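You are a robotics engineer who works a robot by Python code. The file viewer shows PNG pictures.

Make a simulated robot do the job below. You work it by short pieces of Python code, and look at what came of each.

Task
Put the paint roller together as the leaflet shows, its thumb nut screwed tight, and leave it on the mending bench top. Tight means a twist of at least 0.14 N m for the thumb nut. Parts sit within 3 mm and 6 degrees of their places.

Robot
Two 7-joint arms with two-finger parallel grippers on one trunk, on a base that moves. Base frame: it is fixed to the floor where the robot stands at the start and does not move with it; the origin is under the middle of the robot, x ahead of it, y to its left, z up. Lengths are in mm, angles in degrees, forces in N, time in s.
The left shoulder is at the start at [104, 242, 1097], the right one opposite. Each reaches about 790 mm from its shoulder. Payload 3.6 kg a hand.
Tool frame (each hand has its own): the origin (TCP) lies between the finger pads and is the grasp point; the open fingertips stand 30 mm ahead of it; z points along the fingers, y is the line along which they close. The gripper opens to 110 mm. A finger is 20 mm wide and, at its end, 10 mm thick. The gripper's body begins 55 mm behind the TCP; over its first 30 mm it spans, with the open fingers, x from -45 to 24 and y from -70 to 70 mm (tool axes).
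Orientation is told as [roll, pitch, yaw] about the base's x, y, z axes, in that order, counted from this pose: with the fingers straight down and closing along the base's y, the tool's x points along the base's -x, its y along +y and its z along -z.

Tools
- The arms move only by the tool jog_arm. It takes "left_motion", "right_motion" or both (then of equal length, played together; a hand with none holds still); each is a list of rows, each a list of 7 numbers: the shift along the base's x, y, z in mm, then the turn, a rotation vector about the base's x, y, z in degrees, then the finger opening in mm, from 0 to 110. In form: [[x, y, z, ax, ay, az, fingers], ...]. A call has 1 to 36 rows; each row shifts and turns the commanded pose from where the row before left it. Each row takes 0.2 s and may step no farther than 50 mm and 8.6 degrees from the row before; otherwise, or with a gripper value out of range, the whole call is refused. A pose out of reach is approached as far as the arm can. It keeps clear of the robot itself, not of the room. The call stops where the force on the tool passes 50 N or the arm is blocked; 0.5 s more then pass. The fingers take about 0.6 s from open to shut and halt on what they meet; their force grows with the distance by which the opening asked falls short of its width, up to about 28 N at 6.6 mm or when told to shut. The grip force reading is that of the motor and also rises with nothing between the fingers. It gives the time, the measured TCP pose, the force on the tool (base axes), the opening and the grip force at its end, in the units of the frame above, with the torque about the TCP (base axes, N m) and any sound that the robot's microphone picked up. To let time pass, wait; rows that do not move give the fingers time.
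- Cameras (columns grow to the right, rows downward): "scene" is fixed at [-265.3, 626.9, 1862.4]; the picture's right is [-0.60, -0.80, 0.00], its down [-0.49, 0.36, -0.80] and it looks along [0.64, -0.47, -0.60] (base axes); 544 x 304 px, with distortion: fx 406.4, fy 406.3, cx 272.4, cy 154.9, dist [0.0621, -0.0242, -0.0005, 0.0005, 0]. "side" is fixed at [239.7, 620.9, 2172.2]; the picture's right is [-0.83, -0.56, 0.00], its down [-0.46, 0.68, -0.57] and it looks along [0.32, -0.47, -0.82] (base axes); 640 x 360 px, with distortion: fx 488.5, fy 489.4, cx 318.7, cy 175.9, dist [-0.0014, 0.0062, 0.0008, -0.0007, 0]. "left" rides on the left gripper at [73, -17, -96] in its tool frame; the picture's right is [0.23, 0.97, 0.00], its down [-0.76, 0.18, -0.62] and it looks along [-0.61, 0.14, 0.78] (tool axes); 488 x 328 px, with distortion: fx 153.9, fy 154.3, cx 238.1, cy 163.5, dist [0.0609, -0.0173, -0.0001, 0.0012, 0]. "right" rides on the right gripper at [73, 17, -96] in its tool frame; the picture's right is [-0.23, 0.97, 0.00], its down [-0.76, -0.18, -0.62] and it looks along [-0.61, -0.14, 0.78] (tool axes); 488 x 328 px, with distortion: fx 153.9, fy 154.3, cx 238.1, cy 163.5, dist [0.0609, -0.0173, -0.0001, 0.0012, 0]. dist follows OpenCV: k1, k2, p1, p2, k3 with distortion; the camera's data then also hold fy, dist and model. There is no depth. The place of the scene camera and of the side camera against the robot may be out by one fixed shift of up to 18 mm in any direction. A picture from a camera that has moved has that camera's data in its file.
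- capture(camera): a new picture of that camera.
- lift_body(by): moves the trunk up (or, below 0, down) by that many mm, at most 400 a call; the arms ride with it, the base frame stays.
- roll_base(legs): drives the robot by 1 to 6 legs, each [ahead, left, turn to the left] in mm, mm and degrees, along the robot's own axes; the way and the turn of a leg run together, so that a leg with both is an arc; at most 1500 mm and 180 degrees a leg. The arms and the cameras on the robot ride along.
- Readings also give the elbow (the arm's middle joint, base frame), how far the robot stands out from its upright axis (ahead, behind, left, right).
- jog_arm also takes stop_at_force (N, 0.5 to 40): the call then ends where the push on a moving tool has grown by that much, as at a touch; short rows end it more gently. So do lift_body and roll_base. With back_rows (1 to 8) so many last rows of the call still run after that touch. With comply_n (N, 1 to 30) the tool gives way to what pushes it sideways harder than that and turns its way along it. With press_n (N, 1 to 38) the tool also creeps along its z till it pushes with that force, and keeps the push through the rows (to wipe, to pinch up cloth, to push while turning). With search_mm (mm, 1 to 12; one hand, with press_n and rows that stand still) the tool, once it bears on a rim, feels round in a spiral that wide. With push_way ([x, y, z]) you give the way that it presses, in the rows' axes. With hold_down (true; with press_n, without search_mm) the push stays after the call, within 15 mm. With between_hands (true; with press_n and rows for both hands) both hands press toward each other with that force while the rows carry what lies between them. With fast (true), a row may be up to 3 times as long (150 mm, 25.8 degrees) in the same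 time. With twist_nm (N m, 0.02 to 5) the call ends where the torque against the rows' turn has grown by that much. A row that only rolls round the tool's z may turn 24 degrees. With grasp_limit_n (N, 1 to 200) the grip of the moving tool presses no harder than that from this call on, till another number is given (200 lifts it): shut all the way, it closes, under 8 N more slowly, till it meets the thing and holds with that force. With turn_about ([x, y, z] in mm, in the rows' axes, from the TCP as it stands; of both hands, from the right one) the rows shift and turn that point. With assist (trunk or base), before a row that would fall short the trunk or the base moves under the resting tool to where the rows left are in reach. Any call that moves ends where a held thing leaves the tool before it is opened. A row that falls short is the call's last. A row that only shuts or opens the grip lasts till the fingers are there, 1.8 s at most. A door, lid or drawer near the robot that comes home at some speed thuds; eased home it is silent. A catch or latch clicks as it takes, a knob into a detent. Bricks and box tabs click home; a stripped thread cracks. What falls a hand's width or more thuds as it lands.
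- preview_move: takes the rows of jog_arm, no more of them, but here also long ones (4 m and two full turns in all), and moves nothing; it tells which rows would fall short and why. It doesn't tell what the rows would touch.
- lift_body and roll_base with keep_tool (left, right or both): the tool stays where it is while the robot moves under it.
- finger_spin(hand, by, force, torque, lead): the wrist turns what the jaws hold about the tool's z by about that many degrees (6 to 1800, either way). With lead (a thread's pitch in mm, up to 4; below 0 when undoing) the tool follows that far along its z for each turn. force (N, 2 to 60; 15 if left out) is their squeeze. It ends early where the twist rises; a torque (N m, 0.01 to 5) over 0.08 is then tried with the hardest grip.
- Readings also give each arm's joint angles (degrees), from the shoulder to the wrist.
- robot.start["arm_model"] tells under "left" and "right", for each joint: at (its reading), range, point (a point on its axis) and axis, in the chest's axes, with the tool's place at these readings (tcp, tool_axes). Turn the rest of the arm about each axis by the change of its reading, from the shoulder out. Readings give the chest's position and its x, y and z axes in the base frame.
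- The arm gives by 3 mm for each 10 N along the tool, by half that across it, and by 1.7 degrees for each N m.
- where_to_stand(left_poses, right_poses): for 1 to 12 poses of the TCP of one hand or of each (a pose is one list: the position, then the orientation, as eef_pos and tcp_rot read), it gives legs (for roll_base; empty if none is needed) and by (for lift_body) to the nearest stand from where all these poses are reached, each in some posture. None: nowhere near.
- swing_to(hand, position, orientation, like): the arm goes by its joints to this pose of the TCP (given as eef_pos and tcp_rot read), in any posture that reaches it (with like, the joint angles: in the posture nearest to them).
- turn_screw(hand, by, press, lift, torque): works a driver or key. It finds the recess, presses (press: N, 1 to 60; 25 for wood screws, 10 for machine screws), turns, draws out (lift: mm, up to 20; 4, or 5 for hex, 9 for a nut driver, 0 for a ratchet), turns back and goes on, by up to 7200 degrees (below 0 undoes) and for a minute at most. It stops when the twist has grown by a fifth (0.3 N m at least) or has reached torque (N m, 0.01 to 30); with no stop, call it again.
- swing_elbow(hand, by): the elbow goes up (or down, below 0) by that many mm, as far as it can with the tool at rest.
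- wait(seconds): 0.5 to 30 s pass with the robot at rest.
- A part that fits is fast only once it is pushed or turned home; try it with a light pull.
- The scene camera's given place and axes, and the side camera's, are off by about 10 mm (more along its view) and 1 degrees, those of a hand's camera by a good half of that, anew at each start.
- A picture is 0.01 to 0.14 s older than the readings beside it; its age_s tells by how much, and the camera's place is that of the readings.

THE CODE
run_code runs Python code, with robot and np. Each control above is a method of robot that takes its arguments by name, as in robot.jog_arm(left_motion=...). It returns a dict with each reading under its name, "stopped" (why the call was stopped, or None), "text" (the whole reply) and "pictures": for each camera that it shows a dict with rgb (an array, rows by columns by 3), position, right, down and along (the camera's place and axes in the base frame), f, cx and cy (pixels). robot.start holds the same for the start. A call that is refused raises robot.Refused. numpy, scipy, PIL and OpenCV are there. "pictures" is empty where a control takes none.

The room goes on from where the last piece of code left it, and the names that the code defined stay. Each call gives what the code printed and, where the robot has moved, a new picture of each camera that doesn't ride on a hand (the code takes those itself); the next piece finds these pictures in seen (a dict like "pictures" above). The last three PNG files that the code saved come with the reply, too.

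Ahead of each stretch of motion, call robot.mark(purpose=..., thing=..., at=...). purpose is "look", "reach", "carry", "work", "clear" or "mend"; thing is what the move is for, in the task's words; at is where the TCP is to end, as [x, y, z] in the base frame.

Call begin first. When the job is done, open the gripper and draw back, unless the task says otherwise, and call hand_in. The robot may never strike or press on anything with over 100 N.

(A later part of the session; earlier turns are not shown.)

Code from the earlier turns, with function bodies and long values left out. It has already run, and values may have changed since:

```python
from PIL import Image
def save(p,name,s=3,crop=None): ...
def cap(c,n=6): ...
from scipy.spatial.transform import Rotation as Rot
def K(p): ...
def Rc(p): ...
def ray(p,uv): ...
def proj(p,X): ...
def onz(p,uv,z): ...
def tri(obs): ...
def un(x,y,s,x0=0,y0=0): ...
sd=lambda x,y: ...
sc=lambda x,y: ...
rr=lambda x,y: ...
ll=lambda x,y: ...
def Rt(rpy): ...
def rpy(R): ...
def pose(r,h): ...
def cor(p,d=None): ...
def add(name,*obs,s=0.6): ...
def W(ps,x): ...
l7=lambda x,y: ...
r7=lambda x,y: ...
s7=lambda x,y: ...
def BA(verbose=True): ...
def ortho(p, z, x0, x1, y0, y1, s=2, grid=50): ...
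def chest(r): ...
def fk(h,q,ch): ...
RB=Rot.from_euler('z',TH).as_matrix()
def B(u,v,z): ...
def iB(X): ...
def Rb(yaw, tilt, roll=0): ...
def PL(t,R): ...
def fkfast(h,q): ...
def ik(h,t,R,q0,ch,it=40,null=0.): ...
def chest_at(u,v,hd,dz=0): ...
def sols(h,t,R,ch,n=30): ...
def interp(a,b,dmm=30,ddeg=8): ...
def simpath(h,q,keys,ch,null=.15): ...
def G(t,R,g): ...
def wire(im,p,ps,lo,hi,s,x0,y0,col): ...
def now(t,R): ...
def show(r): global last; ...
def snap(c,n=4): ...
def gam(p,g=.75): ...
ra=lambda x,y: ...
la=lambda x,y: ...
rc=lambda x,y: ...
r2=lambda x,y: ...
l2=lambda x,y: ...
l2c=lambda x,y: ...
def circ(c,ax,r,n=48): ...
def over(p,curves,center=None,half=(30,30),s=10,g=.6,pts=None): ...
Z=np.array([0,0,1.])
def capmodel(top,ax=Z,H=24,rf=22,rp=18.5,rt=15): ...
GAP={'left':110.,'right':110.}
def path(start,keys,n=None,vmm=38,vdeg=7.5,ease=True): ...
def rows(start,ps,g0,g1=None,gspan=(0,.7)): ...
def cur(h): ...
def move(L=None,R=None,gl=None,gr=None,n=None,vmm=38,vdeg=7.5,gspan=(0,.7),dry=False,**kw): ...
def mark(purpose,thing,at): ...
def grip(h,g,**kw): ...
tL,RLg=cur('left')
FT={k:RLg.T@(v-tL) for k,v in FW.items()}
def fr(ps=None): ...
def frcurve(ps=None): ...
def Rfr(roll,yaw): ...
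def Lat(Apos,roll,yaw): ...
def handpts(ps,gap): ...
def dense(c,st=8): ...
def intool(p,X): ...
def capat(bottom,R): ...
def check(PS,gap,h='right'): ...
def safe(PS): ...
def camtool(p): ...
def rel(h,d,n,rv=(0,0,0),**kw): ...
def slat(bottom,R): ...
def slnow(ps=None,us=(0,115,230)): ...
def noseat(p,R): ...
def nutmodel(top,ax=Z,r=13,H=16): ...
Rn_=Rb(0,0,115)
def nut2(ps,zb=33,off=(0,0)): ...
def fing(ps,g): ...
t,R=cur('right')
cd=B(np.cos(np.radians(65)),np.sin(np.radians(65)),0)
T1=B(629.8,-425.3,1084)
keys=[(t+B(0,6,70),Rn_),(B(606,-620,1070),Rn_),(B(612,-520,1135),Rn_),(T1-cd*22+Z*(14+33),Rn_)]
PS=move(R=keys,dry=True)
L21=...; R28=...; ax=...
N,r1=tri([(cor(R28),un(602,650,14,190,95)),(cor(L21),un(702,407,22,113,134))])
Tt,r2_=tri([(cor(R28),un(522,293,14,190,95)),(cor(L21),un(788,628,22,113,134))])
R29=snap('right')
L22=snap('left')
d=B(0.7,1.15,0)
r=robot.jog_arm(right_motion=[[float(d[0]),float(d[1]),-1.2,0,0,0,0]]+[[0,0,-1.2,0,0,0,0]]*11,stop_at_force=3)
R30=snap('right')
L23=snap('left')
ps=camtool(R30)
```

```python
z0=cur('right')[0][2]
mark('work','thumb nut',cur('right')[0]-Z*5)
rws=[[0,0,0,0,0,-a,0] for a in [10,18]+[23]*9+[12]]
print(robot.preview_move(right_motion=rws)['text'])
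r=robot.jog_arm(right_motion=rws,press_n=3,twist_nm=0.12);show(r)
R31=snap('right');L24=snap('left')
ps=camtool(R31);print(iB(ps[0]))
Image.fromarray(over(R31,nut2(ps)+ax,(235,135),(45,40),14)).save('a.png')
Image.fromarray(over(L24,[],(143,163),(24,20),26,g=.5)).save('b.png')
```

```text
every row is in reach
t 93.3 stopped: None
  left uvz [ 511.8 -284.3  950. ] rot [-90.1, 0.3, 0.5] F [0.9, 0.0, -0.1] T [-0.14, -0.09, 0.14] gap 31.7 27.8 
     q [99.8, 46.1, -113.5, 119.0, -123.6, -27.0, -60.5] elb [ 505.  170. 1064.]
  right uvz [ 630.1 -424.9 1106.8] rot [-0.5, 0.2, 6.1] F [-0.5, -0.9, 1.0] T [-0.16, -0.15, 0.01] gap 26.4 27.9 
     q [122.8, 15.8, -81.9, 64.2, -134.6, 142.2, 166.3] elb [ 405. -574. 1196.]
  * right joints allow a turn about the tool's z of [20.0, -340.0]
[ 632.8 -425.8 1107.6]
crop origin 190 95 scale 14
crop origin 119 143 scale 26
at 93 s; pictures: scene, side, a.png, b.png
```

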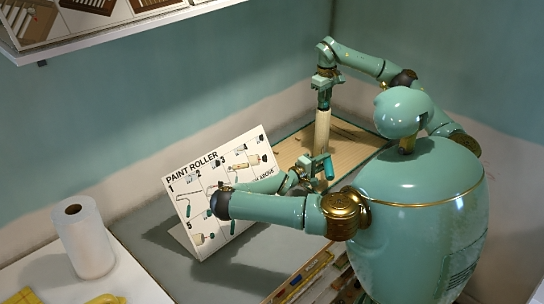

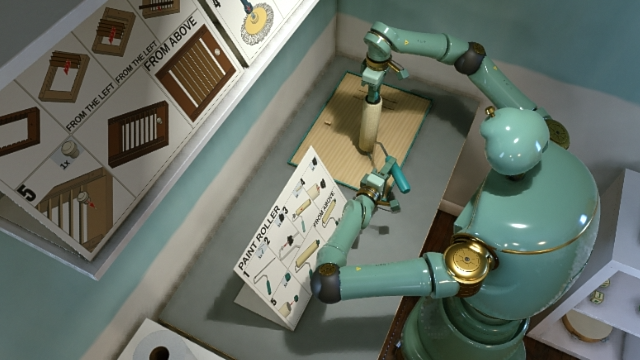

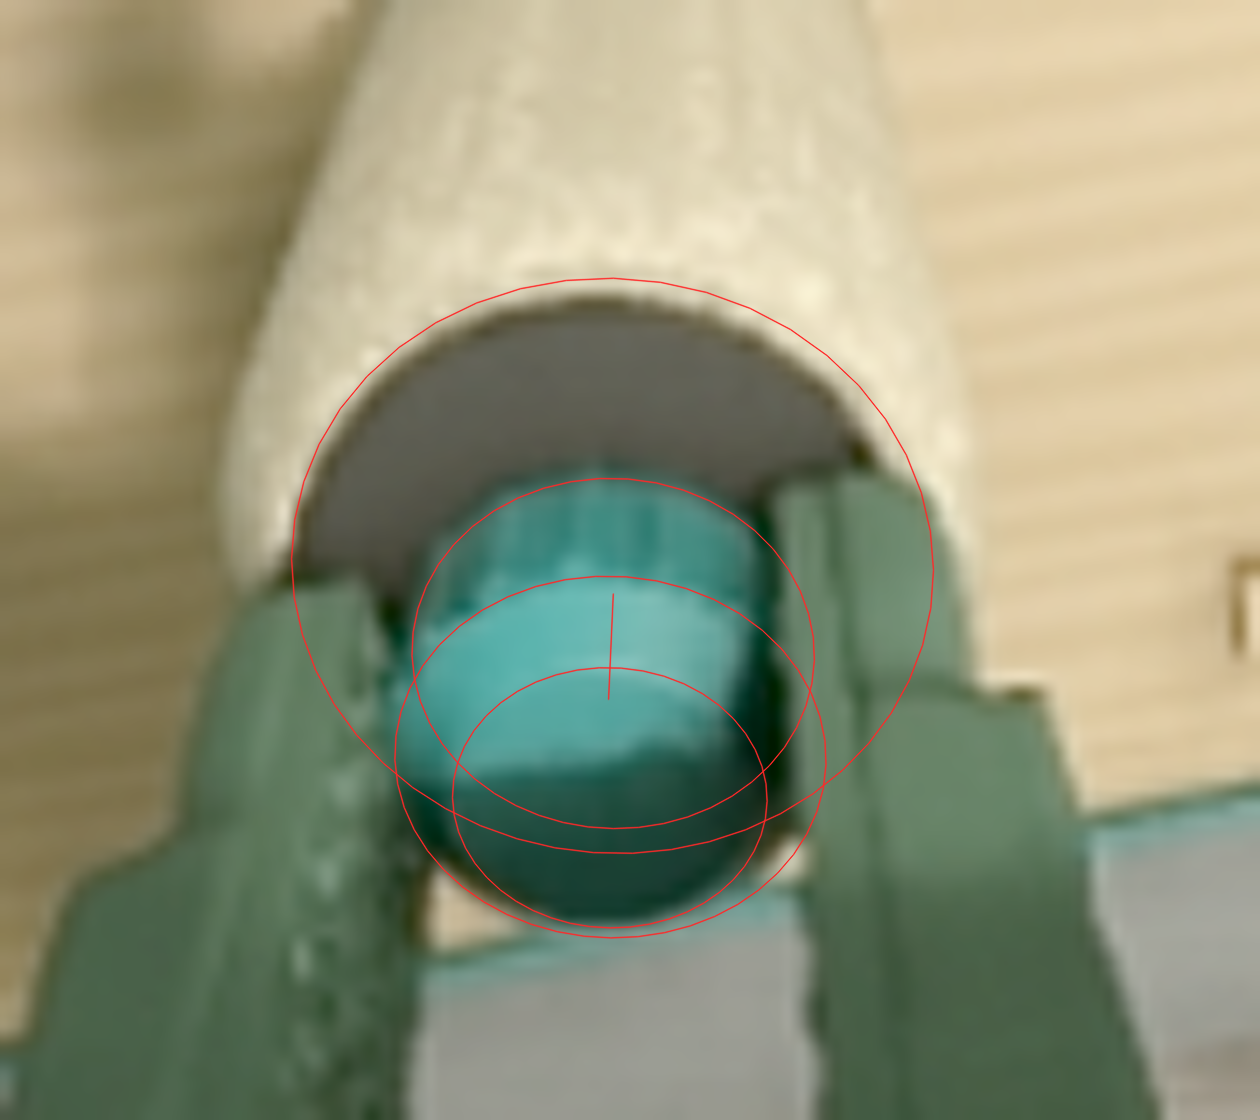

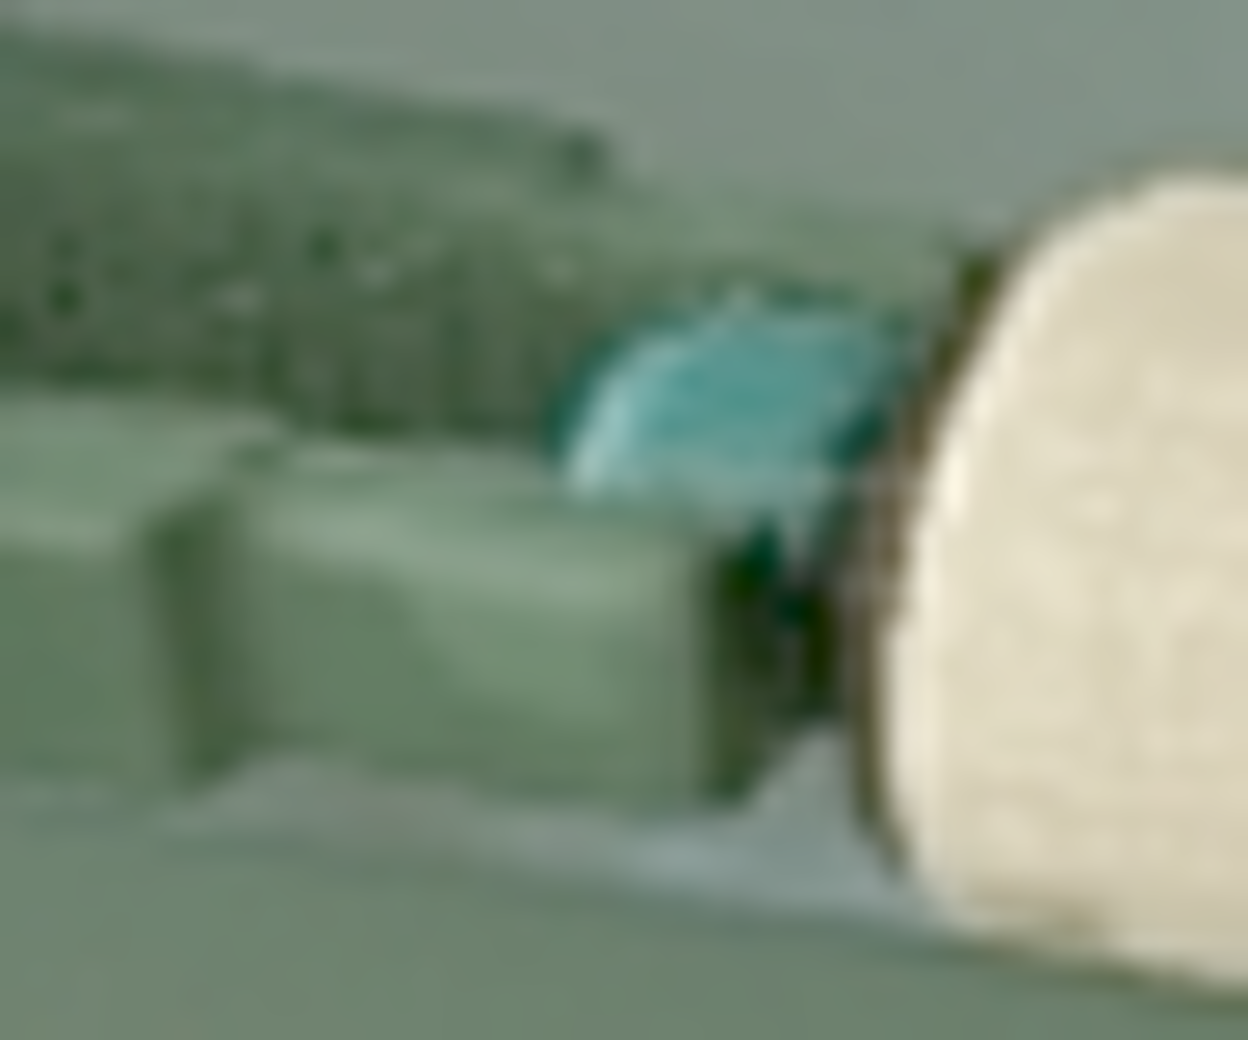

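```python
mark('work','thumb nut',cur('right')[0]-Z*4)
r=robot.finger_spin(hand='right',by=1800,force=15,torque=0.22,lead=1.0);show(r);print(r['text'][-900:])
GAP['right']=r['right_finger_gap']
R32=snap('right');L25=snap('left')
ps=camtool(R32);print(iB(ps[0]))
Image.fromarray(over(R32,nut2(ps)+ax,(235,135),(45,40),14)).save('a.png')
Image.fromarray(over(L25,[],(143,163),(24,20),26,g=.5)).save('b.png')
```

```text
t 158.0 stopped: None
  left uvz [ 511.5 -284.4  949.8] rot [-89.9, 0.1, 0.2] F [0.0, 0.5, -1.1] T [-0.13, -0.14, -0.02] gap 31.7 28.4 
     q [100.1, 45.9, -113.8, 118.9, -123.9, -27.3, -60.1] elb [ 505.  165. 1066.]
  right uvz [ 629.9 -425.5 1104.9] rot [-0.2, 0.5, 9.0] F [-0.2, -0.1, -1.6] T [0.0, -0.03, 0.0] gap 41.7 0.1 
     q [132.0, 15.8, -99.7, 64.2, -108.9, 125.5, 171.8] elb [ 386. -572. 1232.]
  * fingers rolled 1080.0
  * strokes 7
0.2]
left_contact_force: [0.0, 0.5, -1.1]
left_mean force: [-0.48, 0.03, -1.37]
left_torque: [-0.13, -0.14, -0.02]
left_finger_gap: 31.7
left_gripper_force: 28.4
left_joint angles: [100.1, 45.9, -113.8, 118.9, -123.9, -27.3, -60.1]
left_elbow: [475.4, 236.6, 1066.1]
right_eef_pos: [684.7, -330.1, 1104.9]
right_tcp_rot: [-0.2, 0.5, 9.0]
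right_contact_force: [-0.2, -0.1, -1.6]
right_mean force: [0.1, -0.06, -0.26]
right_torque: [0.0, -0.03, 0.0]
right_finger_gap: 41.7
right_gripper_force: 0.1
right_joint angles: [132.0, 15.8, -99.7, 64.2, -108.9, 125.5, 171.8]
right_elbow: [465.0, -510.3, 1232.5]
trunk travel left (down, up): [-210.0, 553.0]
robot x, y, heading: [108.6, -187.4, -3.4]
stands out: [641.0, 320.0, 519.0, 371.0]
chest position: [193.9, -192.0, 1095.7]
chest axes: [[0.9688, -0.0596, -0.2407], [0.0613, 0.9981, -0.0001], [0.2402, -0.0147, 0.9706]]
fingers rolled: 1080.0
strokes: 7
[ 632.2 -427.  1106.7]
crop origin 190 95 scale 14
crop origin 119 143 scale 26
at 158 s; pictures: scene, side, a.png, b.png
```

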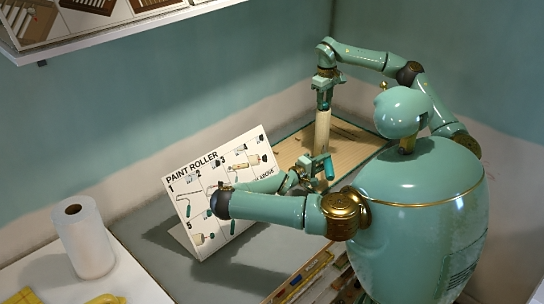

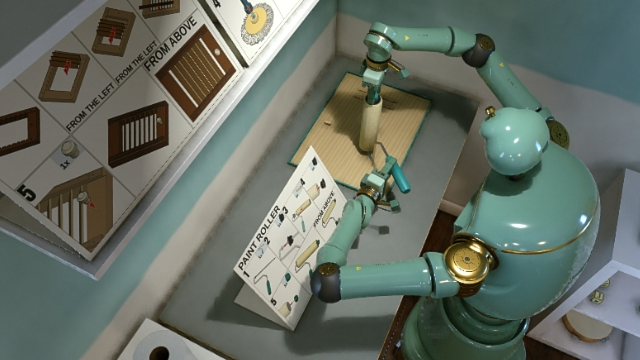

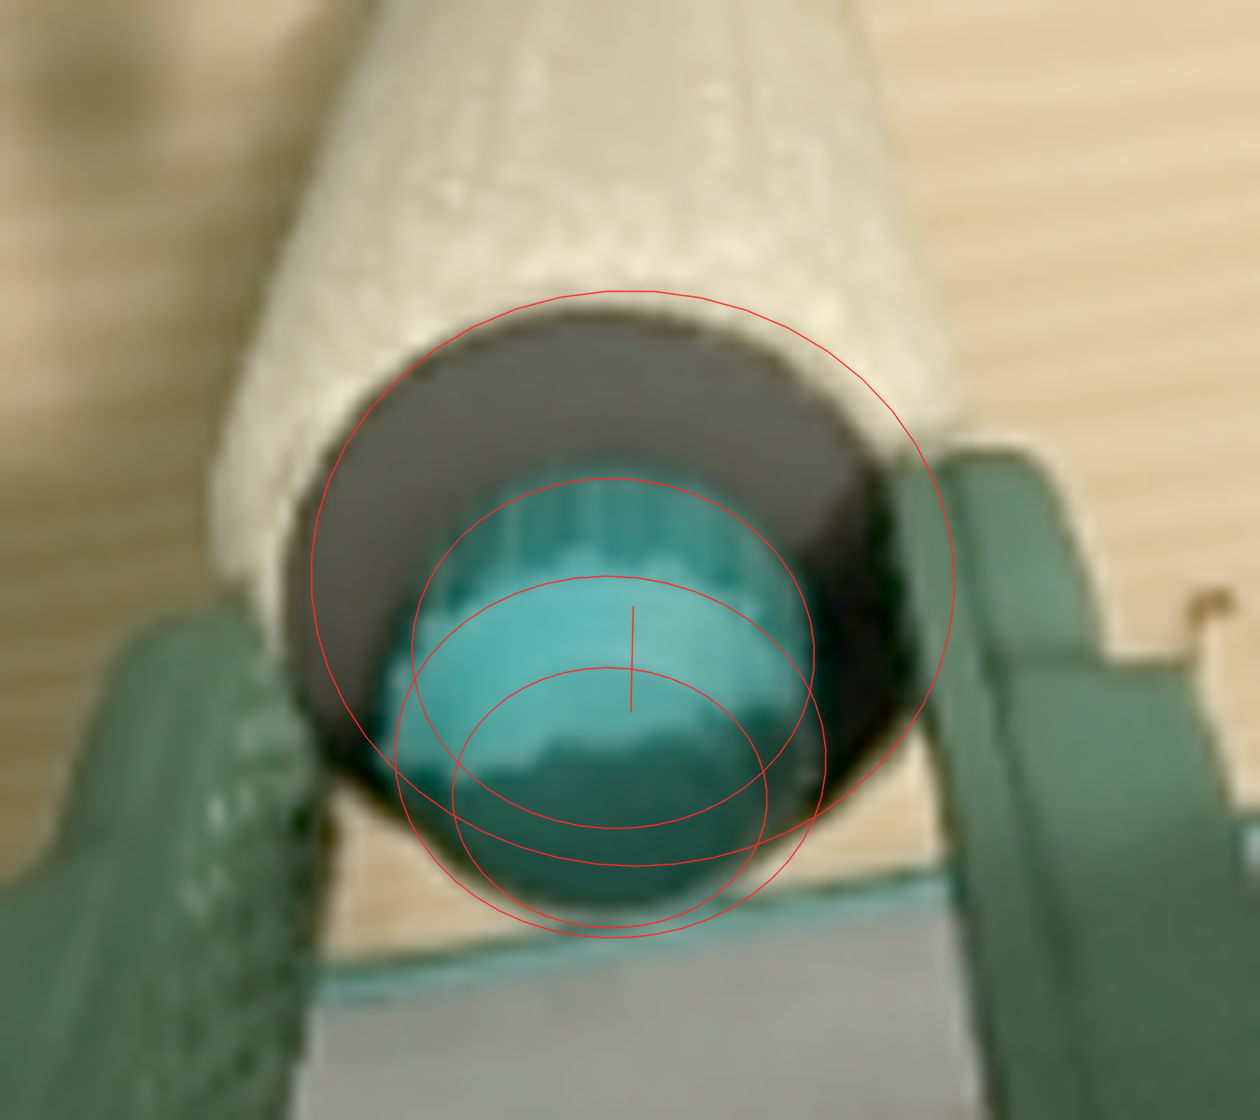

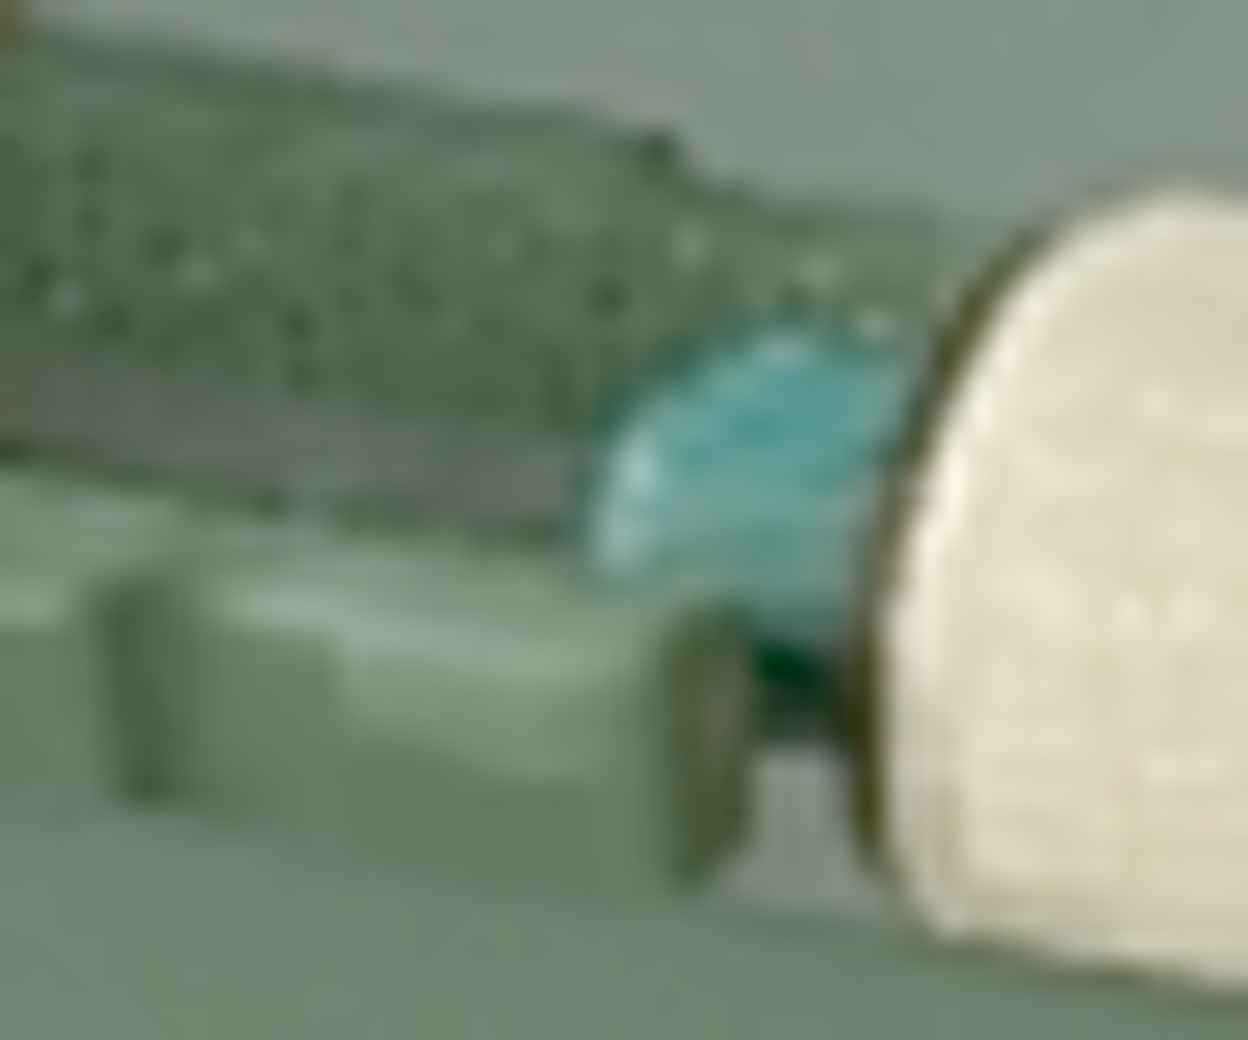

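```python
mark('work','thumb nut',cur('right')[0]-Z*2)
r=robot.finger_spin(hand='right',by=1080,force=15,torque=0.22,lead=1.0);show(r);print(r['text'][-500:])
GAP['right']=r['right_finger_gap']
R33=snap('right');L26=snap('left')
ps=camtool(R33);print(iB(ps[0]))
Image.fromarray(over(R33,nut2(ps)+ax,(235,135),(45,40),14)).save('a.png')
Image.fromarray(over(L26,[],(143,163),(24,20),26,g=.5)).save('b.png')
```

```text
t 179.1 stopped: the twist at the wrist rose to the torque asked for
  left uvz [ 511.8 -284.4  949.7] rot [-89.8, 0.0, 0.3] F [0.4, 0.9, 0.2] T [-0.13, -0.21, 0.03] gap 31.7 28.1 
     q [100.0, 46.0, -113.7, 119.0, -123.8, -27.0, -60.4] elb [ 503.  167. 1064.]
  right uvz [ 630.8 -423.8 1105.1] rot [0.3, 0.0, 128.2] F [1.1, 0.2, 0.6] T [0.0, 0.0, -0.03] gap 42.0 0.1 
     q [135.6, 14.8, -106.8, 64.3, -99.9, 119.6, 54.3] elb [ 381. -564. 1245.]
  * fingers rolled 112.0
  * strokes 3
r_gap: 42.0
right_gripper_force: 0.1
right_joint angles: [135.6, 14.8, -106.8, 64.3, -99.9, 119.6, 54.3]
right_elbow: [458.8, -503.2, 1245.4]
trunk travel left (down, up): [-210.0, 553.0]
robot x, y, heading: [108.6, -187.4, -3.4]
stands out: [644.0, 320.0, 519.0, 370.0]
chest position: [194.0, -192.0, 1095.7]
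chest axes: [[0.9688, -0.0596, -0.2407], [0.0613, 0.9981, -0.0001], [0.2403, -0.0147, 0.9706]]
fingers rolled: 112.0
strokes: 3
stopped: the twist at the wrist rose to the torque asked for
[ 631.3 -422.8 1105.6]
crop origin 190 95 scale 14
crop origin 119 143 scale 26
at 179 s; pictures: scene, side, a.png, b.png
```

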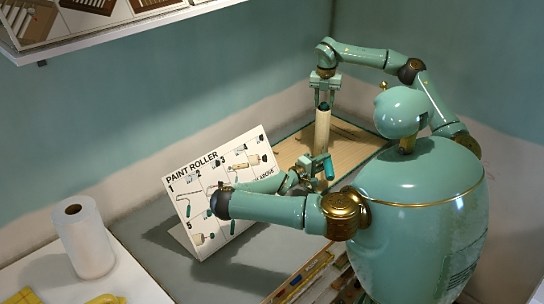

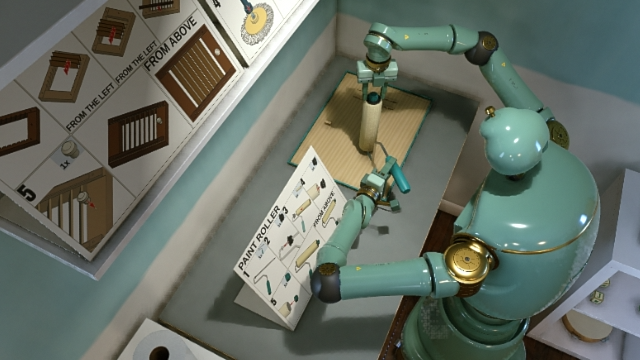

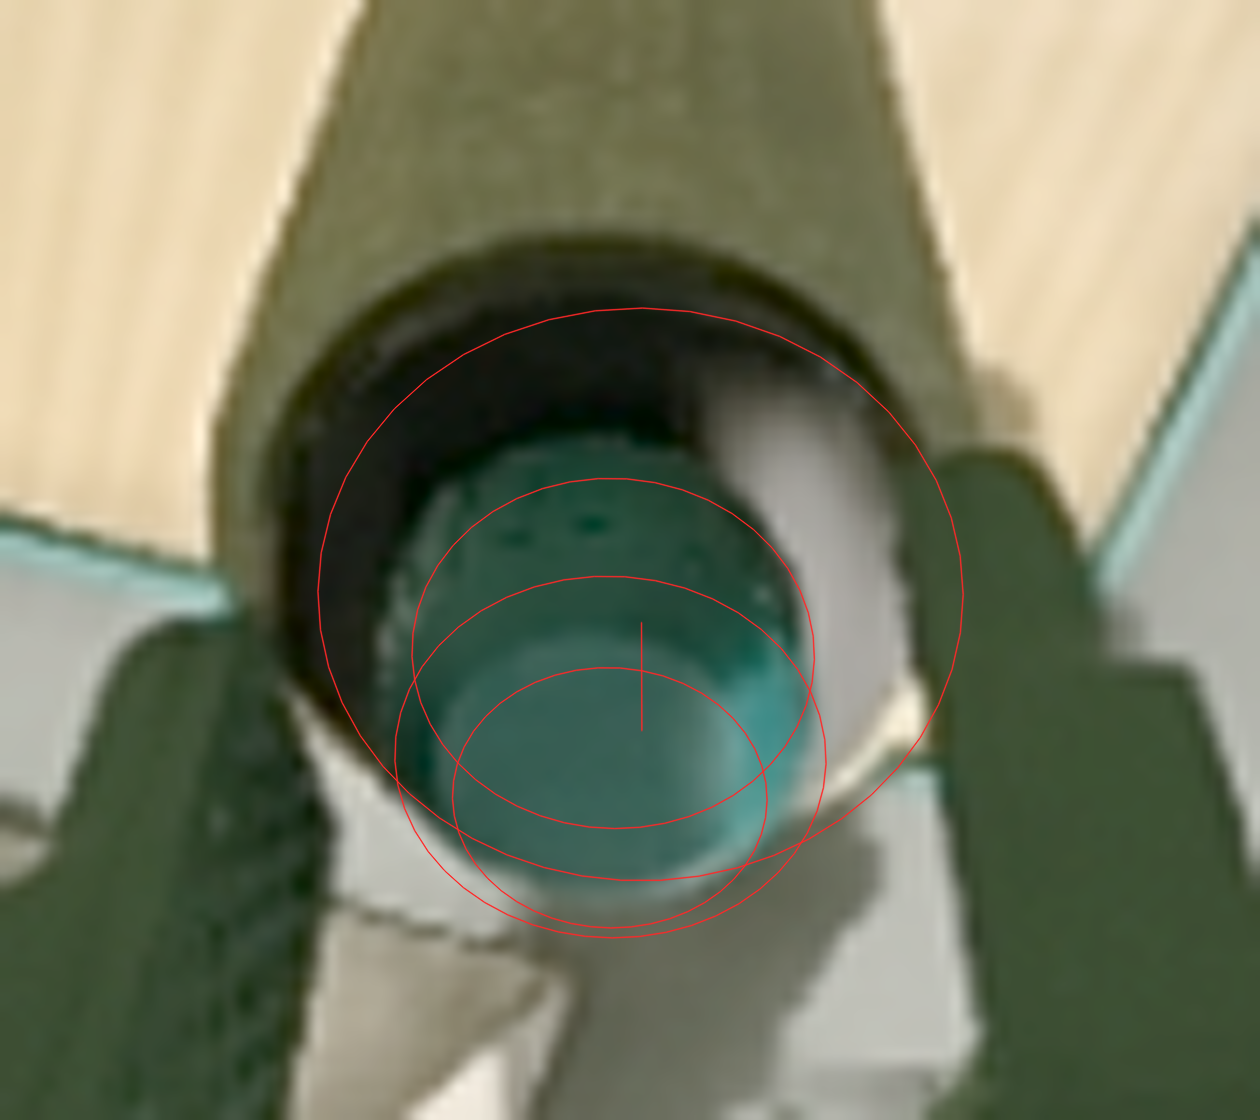

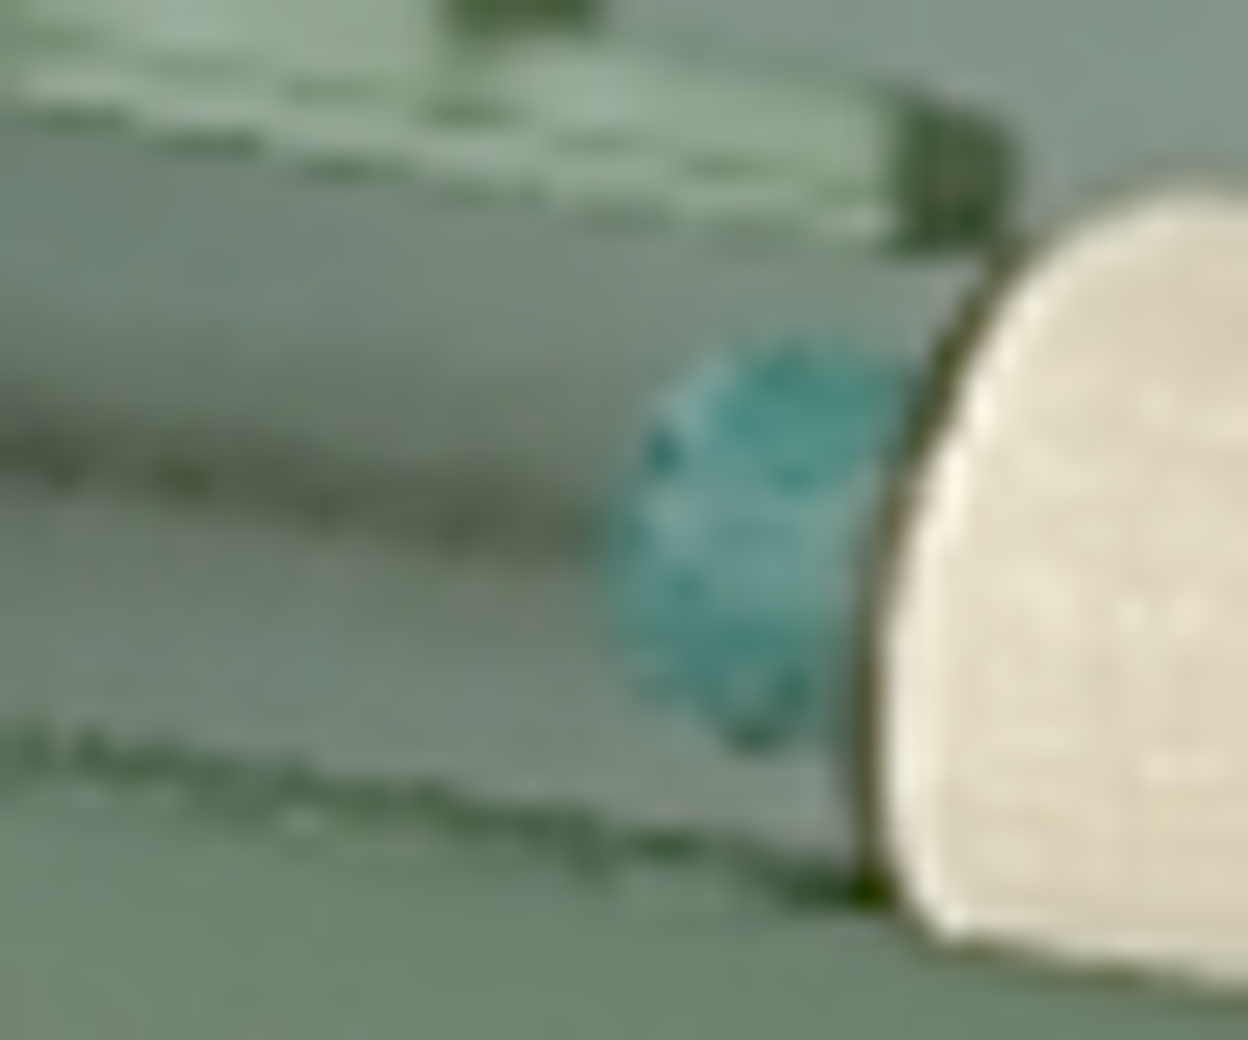

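```python
t,R=cur('right')
keys=[(t+Z*38,R),(B(600,-520,1150),R),(B(565,-620,1120),R)]
PS=move(R=keys,dry=True);check(PS,60)
if safe(PS):
    mark('clear','thumb nut',keys[-1][0])
    move(R=keys,gr=70,gspan=(.2,.9))
R34=snap('right');L27=snap('left');SC18=snap('scene');SD18=snap('side')
Image.fromarray(over(L27,[],(215,165),(85,35),9)).save('a.png')
Image.fromarray(np.hstack([over(p,[],T1-Z*120,(30,50),12) for p in(SC18,SD18)])).save('b.png')
aT=(FT['tip']-FT['A'])/274;bT=FT['Bc']-FT['A'];bT=bT-aT*(bT@aT);bT/=np.linalg.norm(bT);MT=FT['A']+aT*139
def roller(ps):
    a=ps[1]@aT;b=ps[1]@bT;A=W(ps,FT['A']);M=W(ps,MT)
    return [circ(A+a*24,a,28.5),circ(A+a*254,a,28.5),circ(A+a*272,a,14),circ(M+b*157,b,16),circ(M+b*272,b,16),circ(A,a,4)-a*4,circ(A+b*50,a,4)-a*4]
def Rlay(roll,yaw,pitch): return RB@Rot.from_euler('z',yaw,degrees=True).as_matrix()@Rot.from_euler('y',-pitch,degrees=True).as_matrix()@Rot.from_euler('x',-roll,degrees=True).as_matrix()@RB.T@RLg
def laykey(Muv,roll,yaw,pitch,low):
    R=Rlay(roll,yaw,pitch);t=B(Muv[0],Muv[1],0)-R@MT
    c=roller((t,R));zl=min(x[:,2].min() for x in (c[0],c[1],c[5],c[6]));return (t+Z*(low-zl),R)
M0=iB(W(cur('left'),MT))[:2];M1=np.array([615,-362.])
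keys=[]
for roll in (84,70,55,40,27,15,6,0):
    f=1-roll/90;keys.append(laykey(M0+(M1-M0)*f,roll,-45-10*f,3.8*f,813 if roll>3 else 811))
PS=move(L=keys,dry=True,vdeg=6.5)
q=np.array(last['left_joint angles'])
for ps in PS['left']:
    q,e,pts=ik('left',*ps,q,chest(last));c=roller(ps);hp=handpts(ps,32)@RB
    print(iB(ps[0]).round(0),'A',iB(W(ps,FT['A'])).round(0),'low',[round(x[:,2].min()) for x in c],'leaf %.0f'%min(574+(z-800)*.577-u if v>-190 else 999 for u,v,z in hp),q.round(0),iB(pts[3]).round(0))
```

```text
9 rows; every row is in reach
[ 631. -424. 1128.] hand-frame 40 arm-frame 109 low 1098 vmin -510 [ 138.   13. -108.   60. -100.  123.   50.] [ 381. -554. 1258.]
[ 630. -426. 1145.] hand-frame 50 arm-frame 125 low 1115 vmin -513 [ 140.   12. -109.   57.  -99.  126.   46.] [ 378. -548. 1266.]
[ 622. -453. 1148.] hand-frame 39 arm-frame 130 low 1118 vmin -540 [ 141.   16. -110.   60. -100.  126.   45.] [ 367. -569. 1268.]
[ 609. -493. 1150.] hand-frame 50 arm-frame 143 low 1119 vmin -579 [ 143.   22. -111.   65. -100.  126.   43.] [ 350. -598. 1270.]
[ 597. -528. 1150.] hand-frame 78 arm-frame 158 low 1120 vmin -614 [ 144.   27. -113.   67. -101.  126.   40.] [ 334. -621. 1269.]
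[ 587. -557. 1145.] hand-frame 105 arm-frame 172 low 1115 vmin -644 [ 145.   31. -115.   70. -102.  126.   38.] [ 320. -640. 1266.]
[ 577. -587. 1135.] hand-frame 133 arm-frame 186 low 1105 vmin -673 [ 145.   36. -116.   73. -103.  125.   36.] [ 306. -659. 1259.]
[ 569. -608. 1126.] hand-frame 153 arm-frame 197 low 1095 vmin -695 [ 145.   39. -117.   74. -104.  124.   35.] [ 295. -673. 1253.]
[ 565. -620. 1120.] hand-frame 163 arm-frame 203 low 1090 vmin -706 [ 146.   41. -118.   75. -104.  124.   34.] [ 289. -680. 1249.]
t 181.3 stopped: None
  left uvz [ 511.6 -284.1  949.8] rot [-89.8, 0.0, 0.3] F [-0.1, 0.5, -1.9] T [-0.13, -0.17, -0.01] gap 31.7 28.3 
     q [100.1, 46.0, -113.8, 119.0, -123.8, -27.0, -60.4] elb [ 501.  168. 1066.]
  right uvz [ 564.7 -620.1 1120.7] rot [0.0, 0.0, 127.9] F [0.4, 0.7, 0.6] T [-0.02, 0.01, 0.01] gap 69.7 0.0 
     q [145.3, 41.1, -117.3, 75.4, -104.4, 123.7, 34.7] elb [ 289. -683. 1250.]
  * right joints allow a turn about the tool's z of [140.0, -200.0]
  miss right [-0.3 -0.1  0.7] deg 0.4
crop origin 130 130 scale 9
crop origin 292 80 scale 12
crop origin 340 71 scale 12
16 rows; left hand would fall short: row 16 (row 16: joint 5 at its end (1 is at the shoulder); short by 6.0 mm and 2.0 degrees; another posture of the arm reaches the last pose; with assist the robot looks for a place from which the rows are in reach)
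[ 512. -281.  954.] A [ 635. -420.  815.] low [838, 1067, 1086, 938, 938, 811, 811] leaf 83 [ 103.   46. -115.  120. -126.  -25.  -60.] [ 504.  171. 1077.]
[ 512. -275.  956.] A [ 646. -406.  818.] low [837, 1064, 1084, 938, 937, 813, 813] leaf 85 [ 109.   47. -119.  122. -129.  -22.  -60.] [ 503.  173. 1098.]
[ 513. -270.  954.] A [ 656. -393.  818.] low [834, 1055, 1076, 934, 933, 813, 813] leaf 86 [ 114.   47. -123.  123. -133.  -19.  -59.] [ 502.  172. 1118.]
[ 513. -264.  951.] A [ 666. -379.  819.] low [831, 1045, 1067, 930, 928, 814, 813] leaf 88 [ 120.   46. -127.  124. -136.  -16.  -60.] [ 500.  171. 1138.]
[ 513. -259.  946.] A [ 676. -367.  820.] low [828, 1031, 1054, 923, 921, 814, 813] leaf 90 [ 124.   45. -130.  125. -138.  -13.  -61.] [ 498.  168. 1154.]
[ 513. -253.  940.] A [ 685. -355.  820.] low [824, 1015, 1038, 915, 912, 814, 813] leaf 92 [ 127.   44. -133.  127. -141.  -10.  -62.] [ 497.  164. 1169.]
[ 513. -248.  932.] A [ 694. -343.  820.] low [820, 996, 1019, 906, 902, 814, 813] leaf 84 [ 130.   43. -135.  128. -144.   -5.  -65.] [ 495.  160. 1180.]
[ 513. -243.  922.] A [ 702. -333.  820.] low [816, 975, 998, 895, 891, 814, 813] leaf 83 [ 132.   41. -137.  130. -147.   -0.  -68.] [ 495.  155. 1187.]
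[ 513. -238.  913.] A [ 709. -323.  821.] low [814, 954, 977, 884, 880, 816, 814] leaf 83 [ 133.   40. -138.  131. -150.    5.  -71.] [ 496.  150. 1193.]
[ 512. -233.  904.] A [ 715. -314.  825.] low [813, 933, 955, 875, 870, 819, 817] leaf 84 [ 133.   39. -138.  133. -153.   12.  -74.] [ 497.  145. 1198.]
[ 512. -228.  895.] A [ 720. -306.  828.] low [813, 912, 933, 865, 859, 823, 821] leaf 86 [ 134.   38. -139.  135. -157.   18.  -77.] [ 499.  138. 1201.]
[ 511. -223.  885.] A [ 724. -299.  832.] low [813, 889, 909, 854, 848, 827, 824] leaf 87 [ 133.   36. -139.  136. -162.   26.  -79.] [ 502.  130. 1201.]
[ 510. -219.  874.] A [ 727. -293.  835.] low [813, 866, 884, 842, 836, 831, 828] leaf 89 [ 130.   36. -137.  138. -163.   35.  -89.] [ 508.  130. 1186.]
[ 509. -214.  862.] A [ 729. -287.  838.] low [813, 841, 858, 830, 823, 834, 831] leaf 70 [ 120.   40. -129.  139. -163.   49. -105.] [ 513.  143. 1145.]
[ 509. -210.  851.] A [ 729. -284.  839.] low [812, 822, 837, 819, 812, 835, 832] leaf 65 [  93.   48. -101.  140. -163.   68. -136.] [ 496.  177. 1041.]
[ 509. -209.  845.] A [ 729. -282.  839.] low [811, 811, 825, 813, 805, 835, 832] leaf 62 [ 103.   47. -113.  139. -163.   64. -130.] [ 501.  174. 1075.]
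at 181 s; pictures: scene, side, a.png, b.png
```

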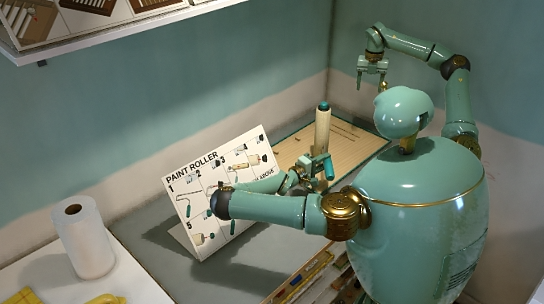

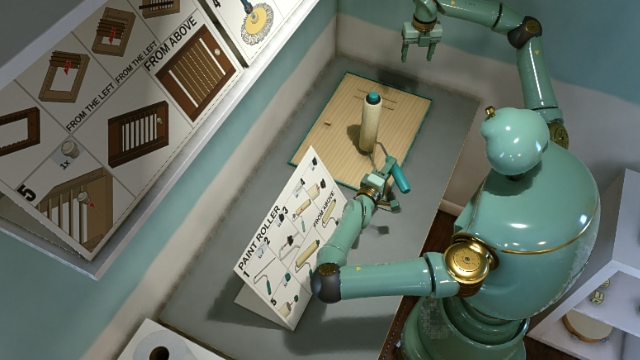

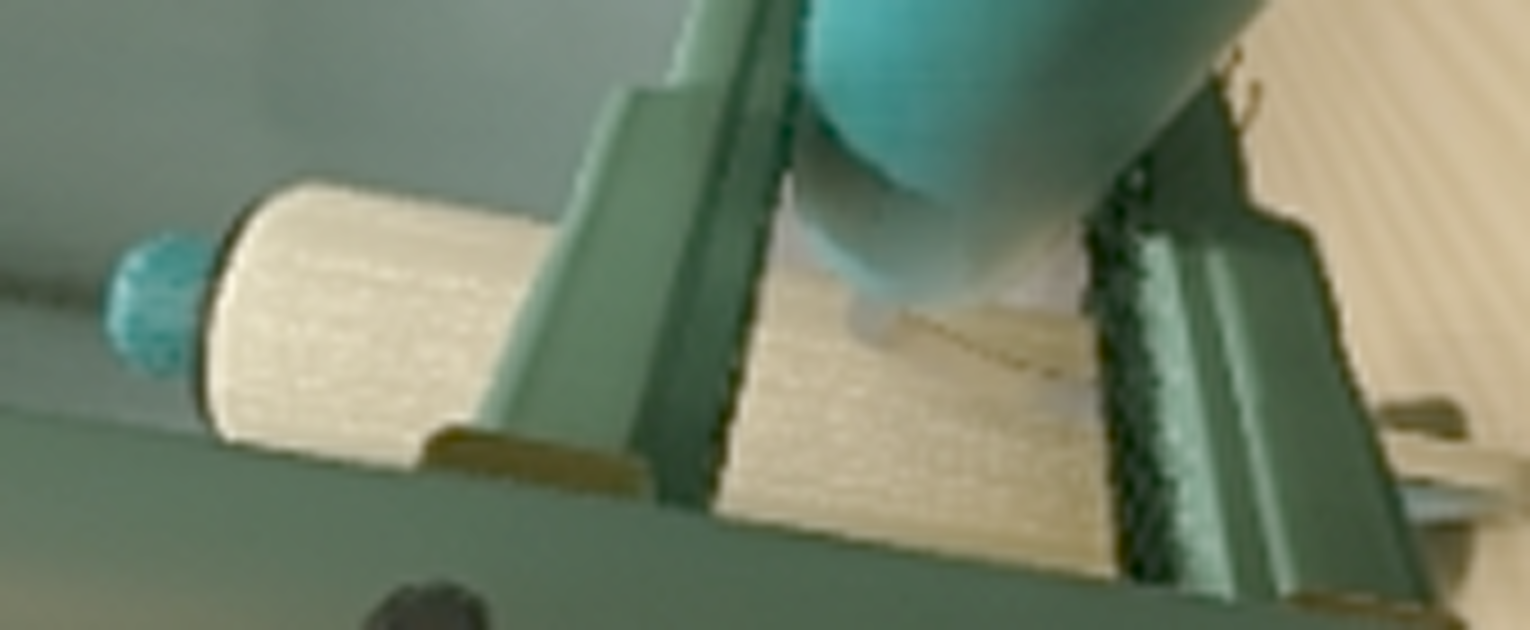

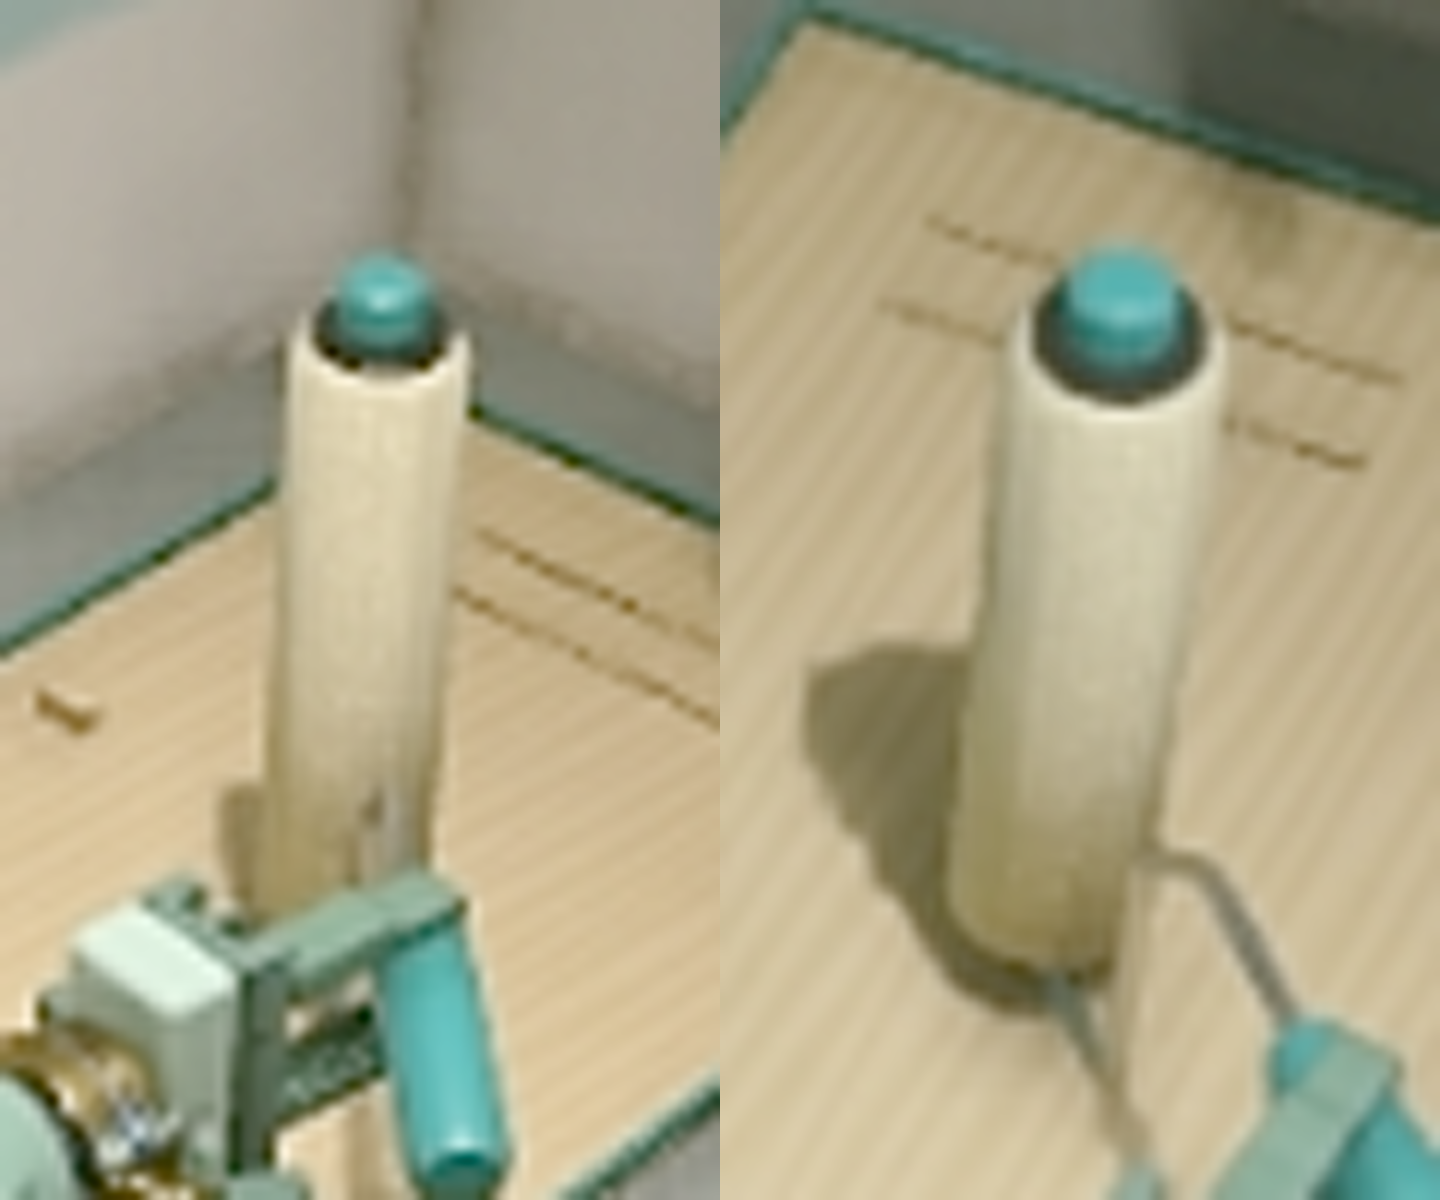

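```python
def laykeys(M1,psi):
    ks=[]
    for roll in (84,70,55,40,27,15,6,0):
        f=1-roll/90;ks.append(laykey(M0+(np.array(M1)-M0)*f,roll,-45+(psi+45)*f,3.8*f,813 if roll>3 else 811))
    return ks
for M1,psi in [((612,-440),-35),((600,-470),-40),((598,-440),-45),((622,-450),-25),((630,-440),-15),((635,-370),-62),((645,-375),-70),((605,-500),-35)]:
    ks=laykeys(M1,psi);PS={'left':path(cur('left'),ks,None,38,6.5)}
    txt=robot.preview_move(left_motion=rows(cur('left'),PS['left'],0))['text']
    q=np.array(last['left_joint angles']);Q=[]
    for ps in PS['left']: q,e,pts=ik('left',*ps,q,chest(last));Q.append(q)
    c=roller(ps);M=W(ps,MT);b=ps[1]@bT;a=ps[1]@aT
    print(M1,psi,txt[:110],'\n   q',q.round(0),'j5min',np.array(Q)[:,4].min().round(),'wrist',iB(pts[5]).round(0),'b150',iB(M+b*150).round(0),'hend',iB(M+b*274).round(0),'sleeve ends',iB(M-a*115).round(0),iB(M+a*115).round(0))
```

```text
(612, -440) -35 left hand would fall short: row 15, 16 (row 15: joint 2, 7 at its end (1 is at the shoulder); short by 11.0 mm 
   q [ 130.  -11. -128.  127. -158.   75.  -66.] j5min -164.0 wrist [ 358. -261.  989.] b150 [ 489. -354.  830.] hend [ 388. -283.  821.] sleeve ends [ 678. -346.  839.] [ 546. -534.  839.]
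(600, -470) -40 every row is in reach 
   q [ 121.   -5. -123.  125. -162.   80.  -81.] j5min -164.0 wrist [ 362. -269.  989.] b150 [ 485. -374.  830.] hend [ 391. -294.  821.] sleeve ends [ 674. -382.  839.] [ 526. -558.  839.]
(598, -440) -45 left hand would fall short: row 15, 16 (row 15: joint 2, 3, 7 at its end (1 is at the shoulder); short by 4.0  
   q [ 139.  -10. -138.  132. -162.   58.  -56.] j5min -162.0 wrist [ 388. -219.  995.] b150 [ 492. -334.  830.] hend [ 405. -247.  821.] sleeve ends [ 679. -359.  839.] [ 517. -521.  839.]
(622, -450) -25 left hand would fall short: row 14, 15, 16 (row 14: joint 2, 7 at its end (1 is at the shoulder); short by 15. 
   q [ 132.  -21. -125.  117. -145.   76.  -62.] j5min -162.0 wrist [ 341. -318.  989.] b150 [ 486. -387.  830.] hend [ 374. -334.  821.] sleeve ends [ 671. -346.  839.] [ 573. -554.  839.]
(630, -440) -15 left hand would fall short: row 14, 15, 16, 17 (row 14: joint 2, 7 at its end (1 is at the shoulder); short by 
   q [ 122.  -22. -119.  108. -146.   92.  -72.] j5min -162.0 wrist [ 330. -358.  989.] b150 [ 485. -401.  830.] hend [ 366. -369.  821.] sleeve ends [ 660. -329.  839.] [ 600. -551.  839.]
(635, -370) -62 every row is in reach 
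   q [ 125.   38. -137.  132. -164.   37. -108.] j5min -164.0 wrist [490. -95. 989.] b150 [ 565. -238.  830.] hend [ 507. -129.  821.] sleeve ends [ 737. -316.  839.] [ 533. -424.  839.]
(645, -375) -70 left hand would fall short: row 11, 12, 13, 14, 15 (row 11: joint 3, 5 at its end (1 is at the shoulder); shor 
   q [ 123.   42. -134.  123. -138.   24. -137.] j5min -158.0 wrist [540. -82. 989.] b150 [ 594. -234.  830.] hend [ 551. -118.  821.] sleeve ends [ 753. -336.  839.] [ 537. -414.  839.]
(605, -500) -35 every row is in reach 
   q [ 118.  -12. -118.  115. -158.   85.  -84.] j5min -163.0 wrist [ 351. -321.  989.] b150 [ 482. -414.  830.] hend [ 381. -343.  821.] sleeve ends [ 671. -406.  839.] [ 539. -594.  839.]
at 181 s; pictures: scene, side
```

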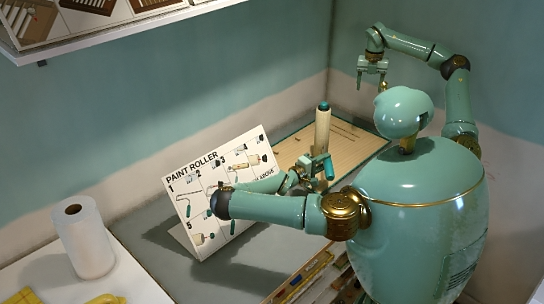

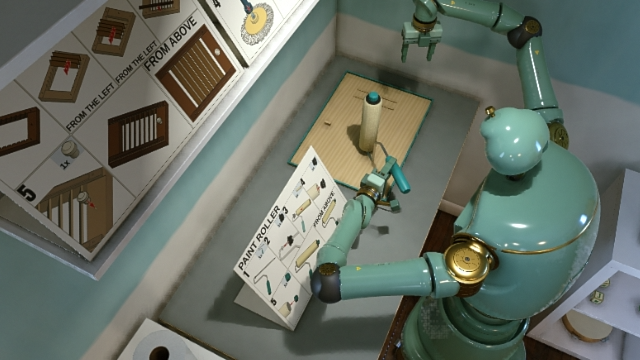

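```python
for M1,psi in [((625,-368),-60),((628,-372),-62),((635,-370),-62),((622,-376),-62),((628,-378),-64),((595,-480),-40)]:
    ks=laykeys(M1,psi);PS={'left':path(cur('left'),ks,None,38,6.5)}
    e_=PS['left'][-1];ext=[(e_[0]-Z*4,e_[1]),(e_[0]-Z*9,e_[1])]+[(e_[0]+Z*k,e_[1]) for k in (15,45,75)]
    txt=robot.preview_move(left_motion=rows(cur('left'),PS['left']+ext,0))['text']
    ps=ext[0];hp=handpts(ps,48)@RB;M=W(ps,MT);b=ps[1]@bT;a=ps[1]@aT
    lf=np.array([[574+(z-800)*.577,v,z] for z in range(800,1000,5) for v in range(-182,0,5)])
    print(M1,psi,txt[:120],'\n  leaflet %.0f'%np.linalg.norm(hp[:,None]-lf[None],axis=2).min(),'tips',hp[hp[:,2]<822].round(0).tolist(),'b157',iB(M+b*157).round(0),'sleeve',iB(M-a*115).round(0),iB(M+a*115).round(0))
```

```text
(625, -368) -60 every row is in reach 
  leaflet 21 tips [[509.0, -233.0, 812.0], [568.0, -199.0, 812.0]] b157 [ 547. -232.  825.] sleeve [ 725. -310.  835.] [ 525. -426.  835.]
(628, -372) -62 every row is in reach 
  leaflet 16 tips [[517.0, -233.0, 812.0], [577.0, -202.0, 812.0]] b157 [ 554. -234.  825.] sleeve [ 730. -318.  835.] [ 526. -426.  835.]
(635, -370) -62 every row is in reach 
  leaflet 9 tips [[524.0, -231.0, 812.0], [584.0, -200.0, 812.0]] b157 [ 561. -232.  825.] sleeve [ 737. -316.  835.] [ 533. -424.  835.]
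(622, -376) -62 every row is in reach 
  leaflet 20 tips [[511.0, -237.0, 812.0], [571.0, -206.0, 812.0]] b157 [ 548. -238.  825.] sleeve [ 724. -322.  835.] [ 520. -430.  835.]
(628, -378) -64 every row is in reach 
  leaflet 9 tips [[522.0, -235.0, 812.0], [583.0, -206.0, 812.0]] b157 [ 559. -237.  825.] sleeve [ 731. -328.  835.] [ 525. -428.  835.]
(595, -480) -40 every row is in reach 
  leaflet 174 tips [[440.0, -393.0, 812.0], [484.0, -341.0, 812.0]] b157 [ 475. -379.  825.] sleeve [ 669. -392.  835.] [ 521. -568.  835.]
at 181 s; pictures: scene, side
```

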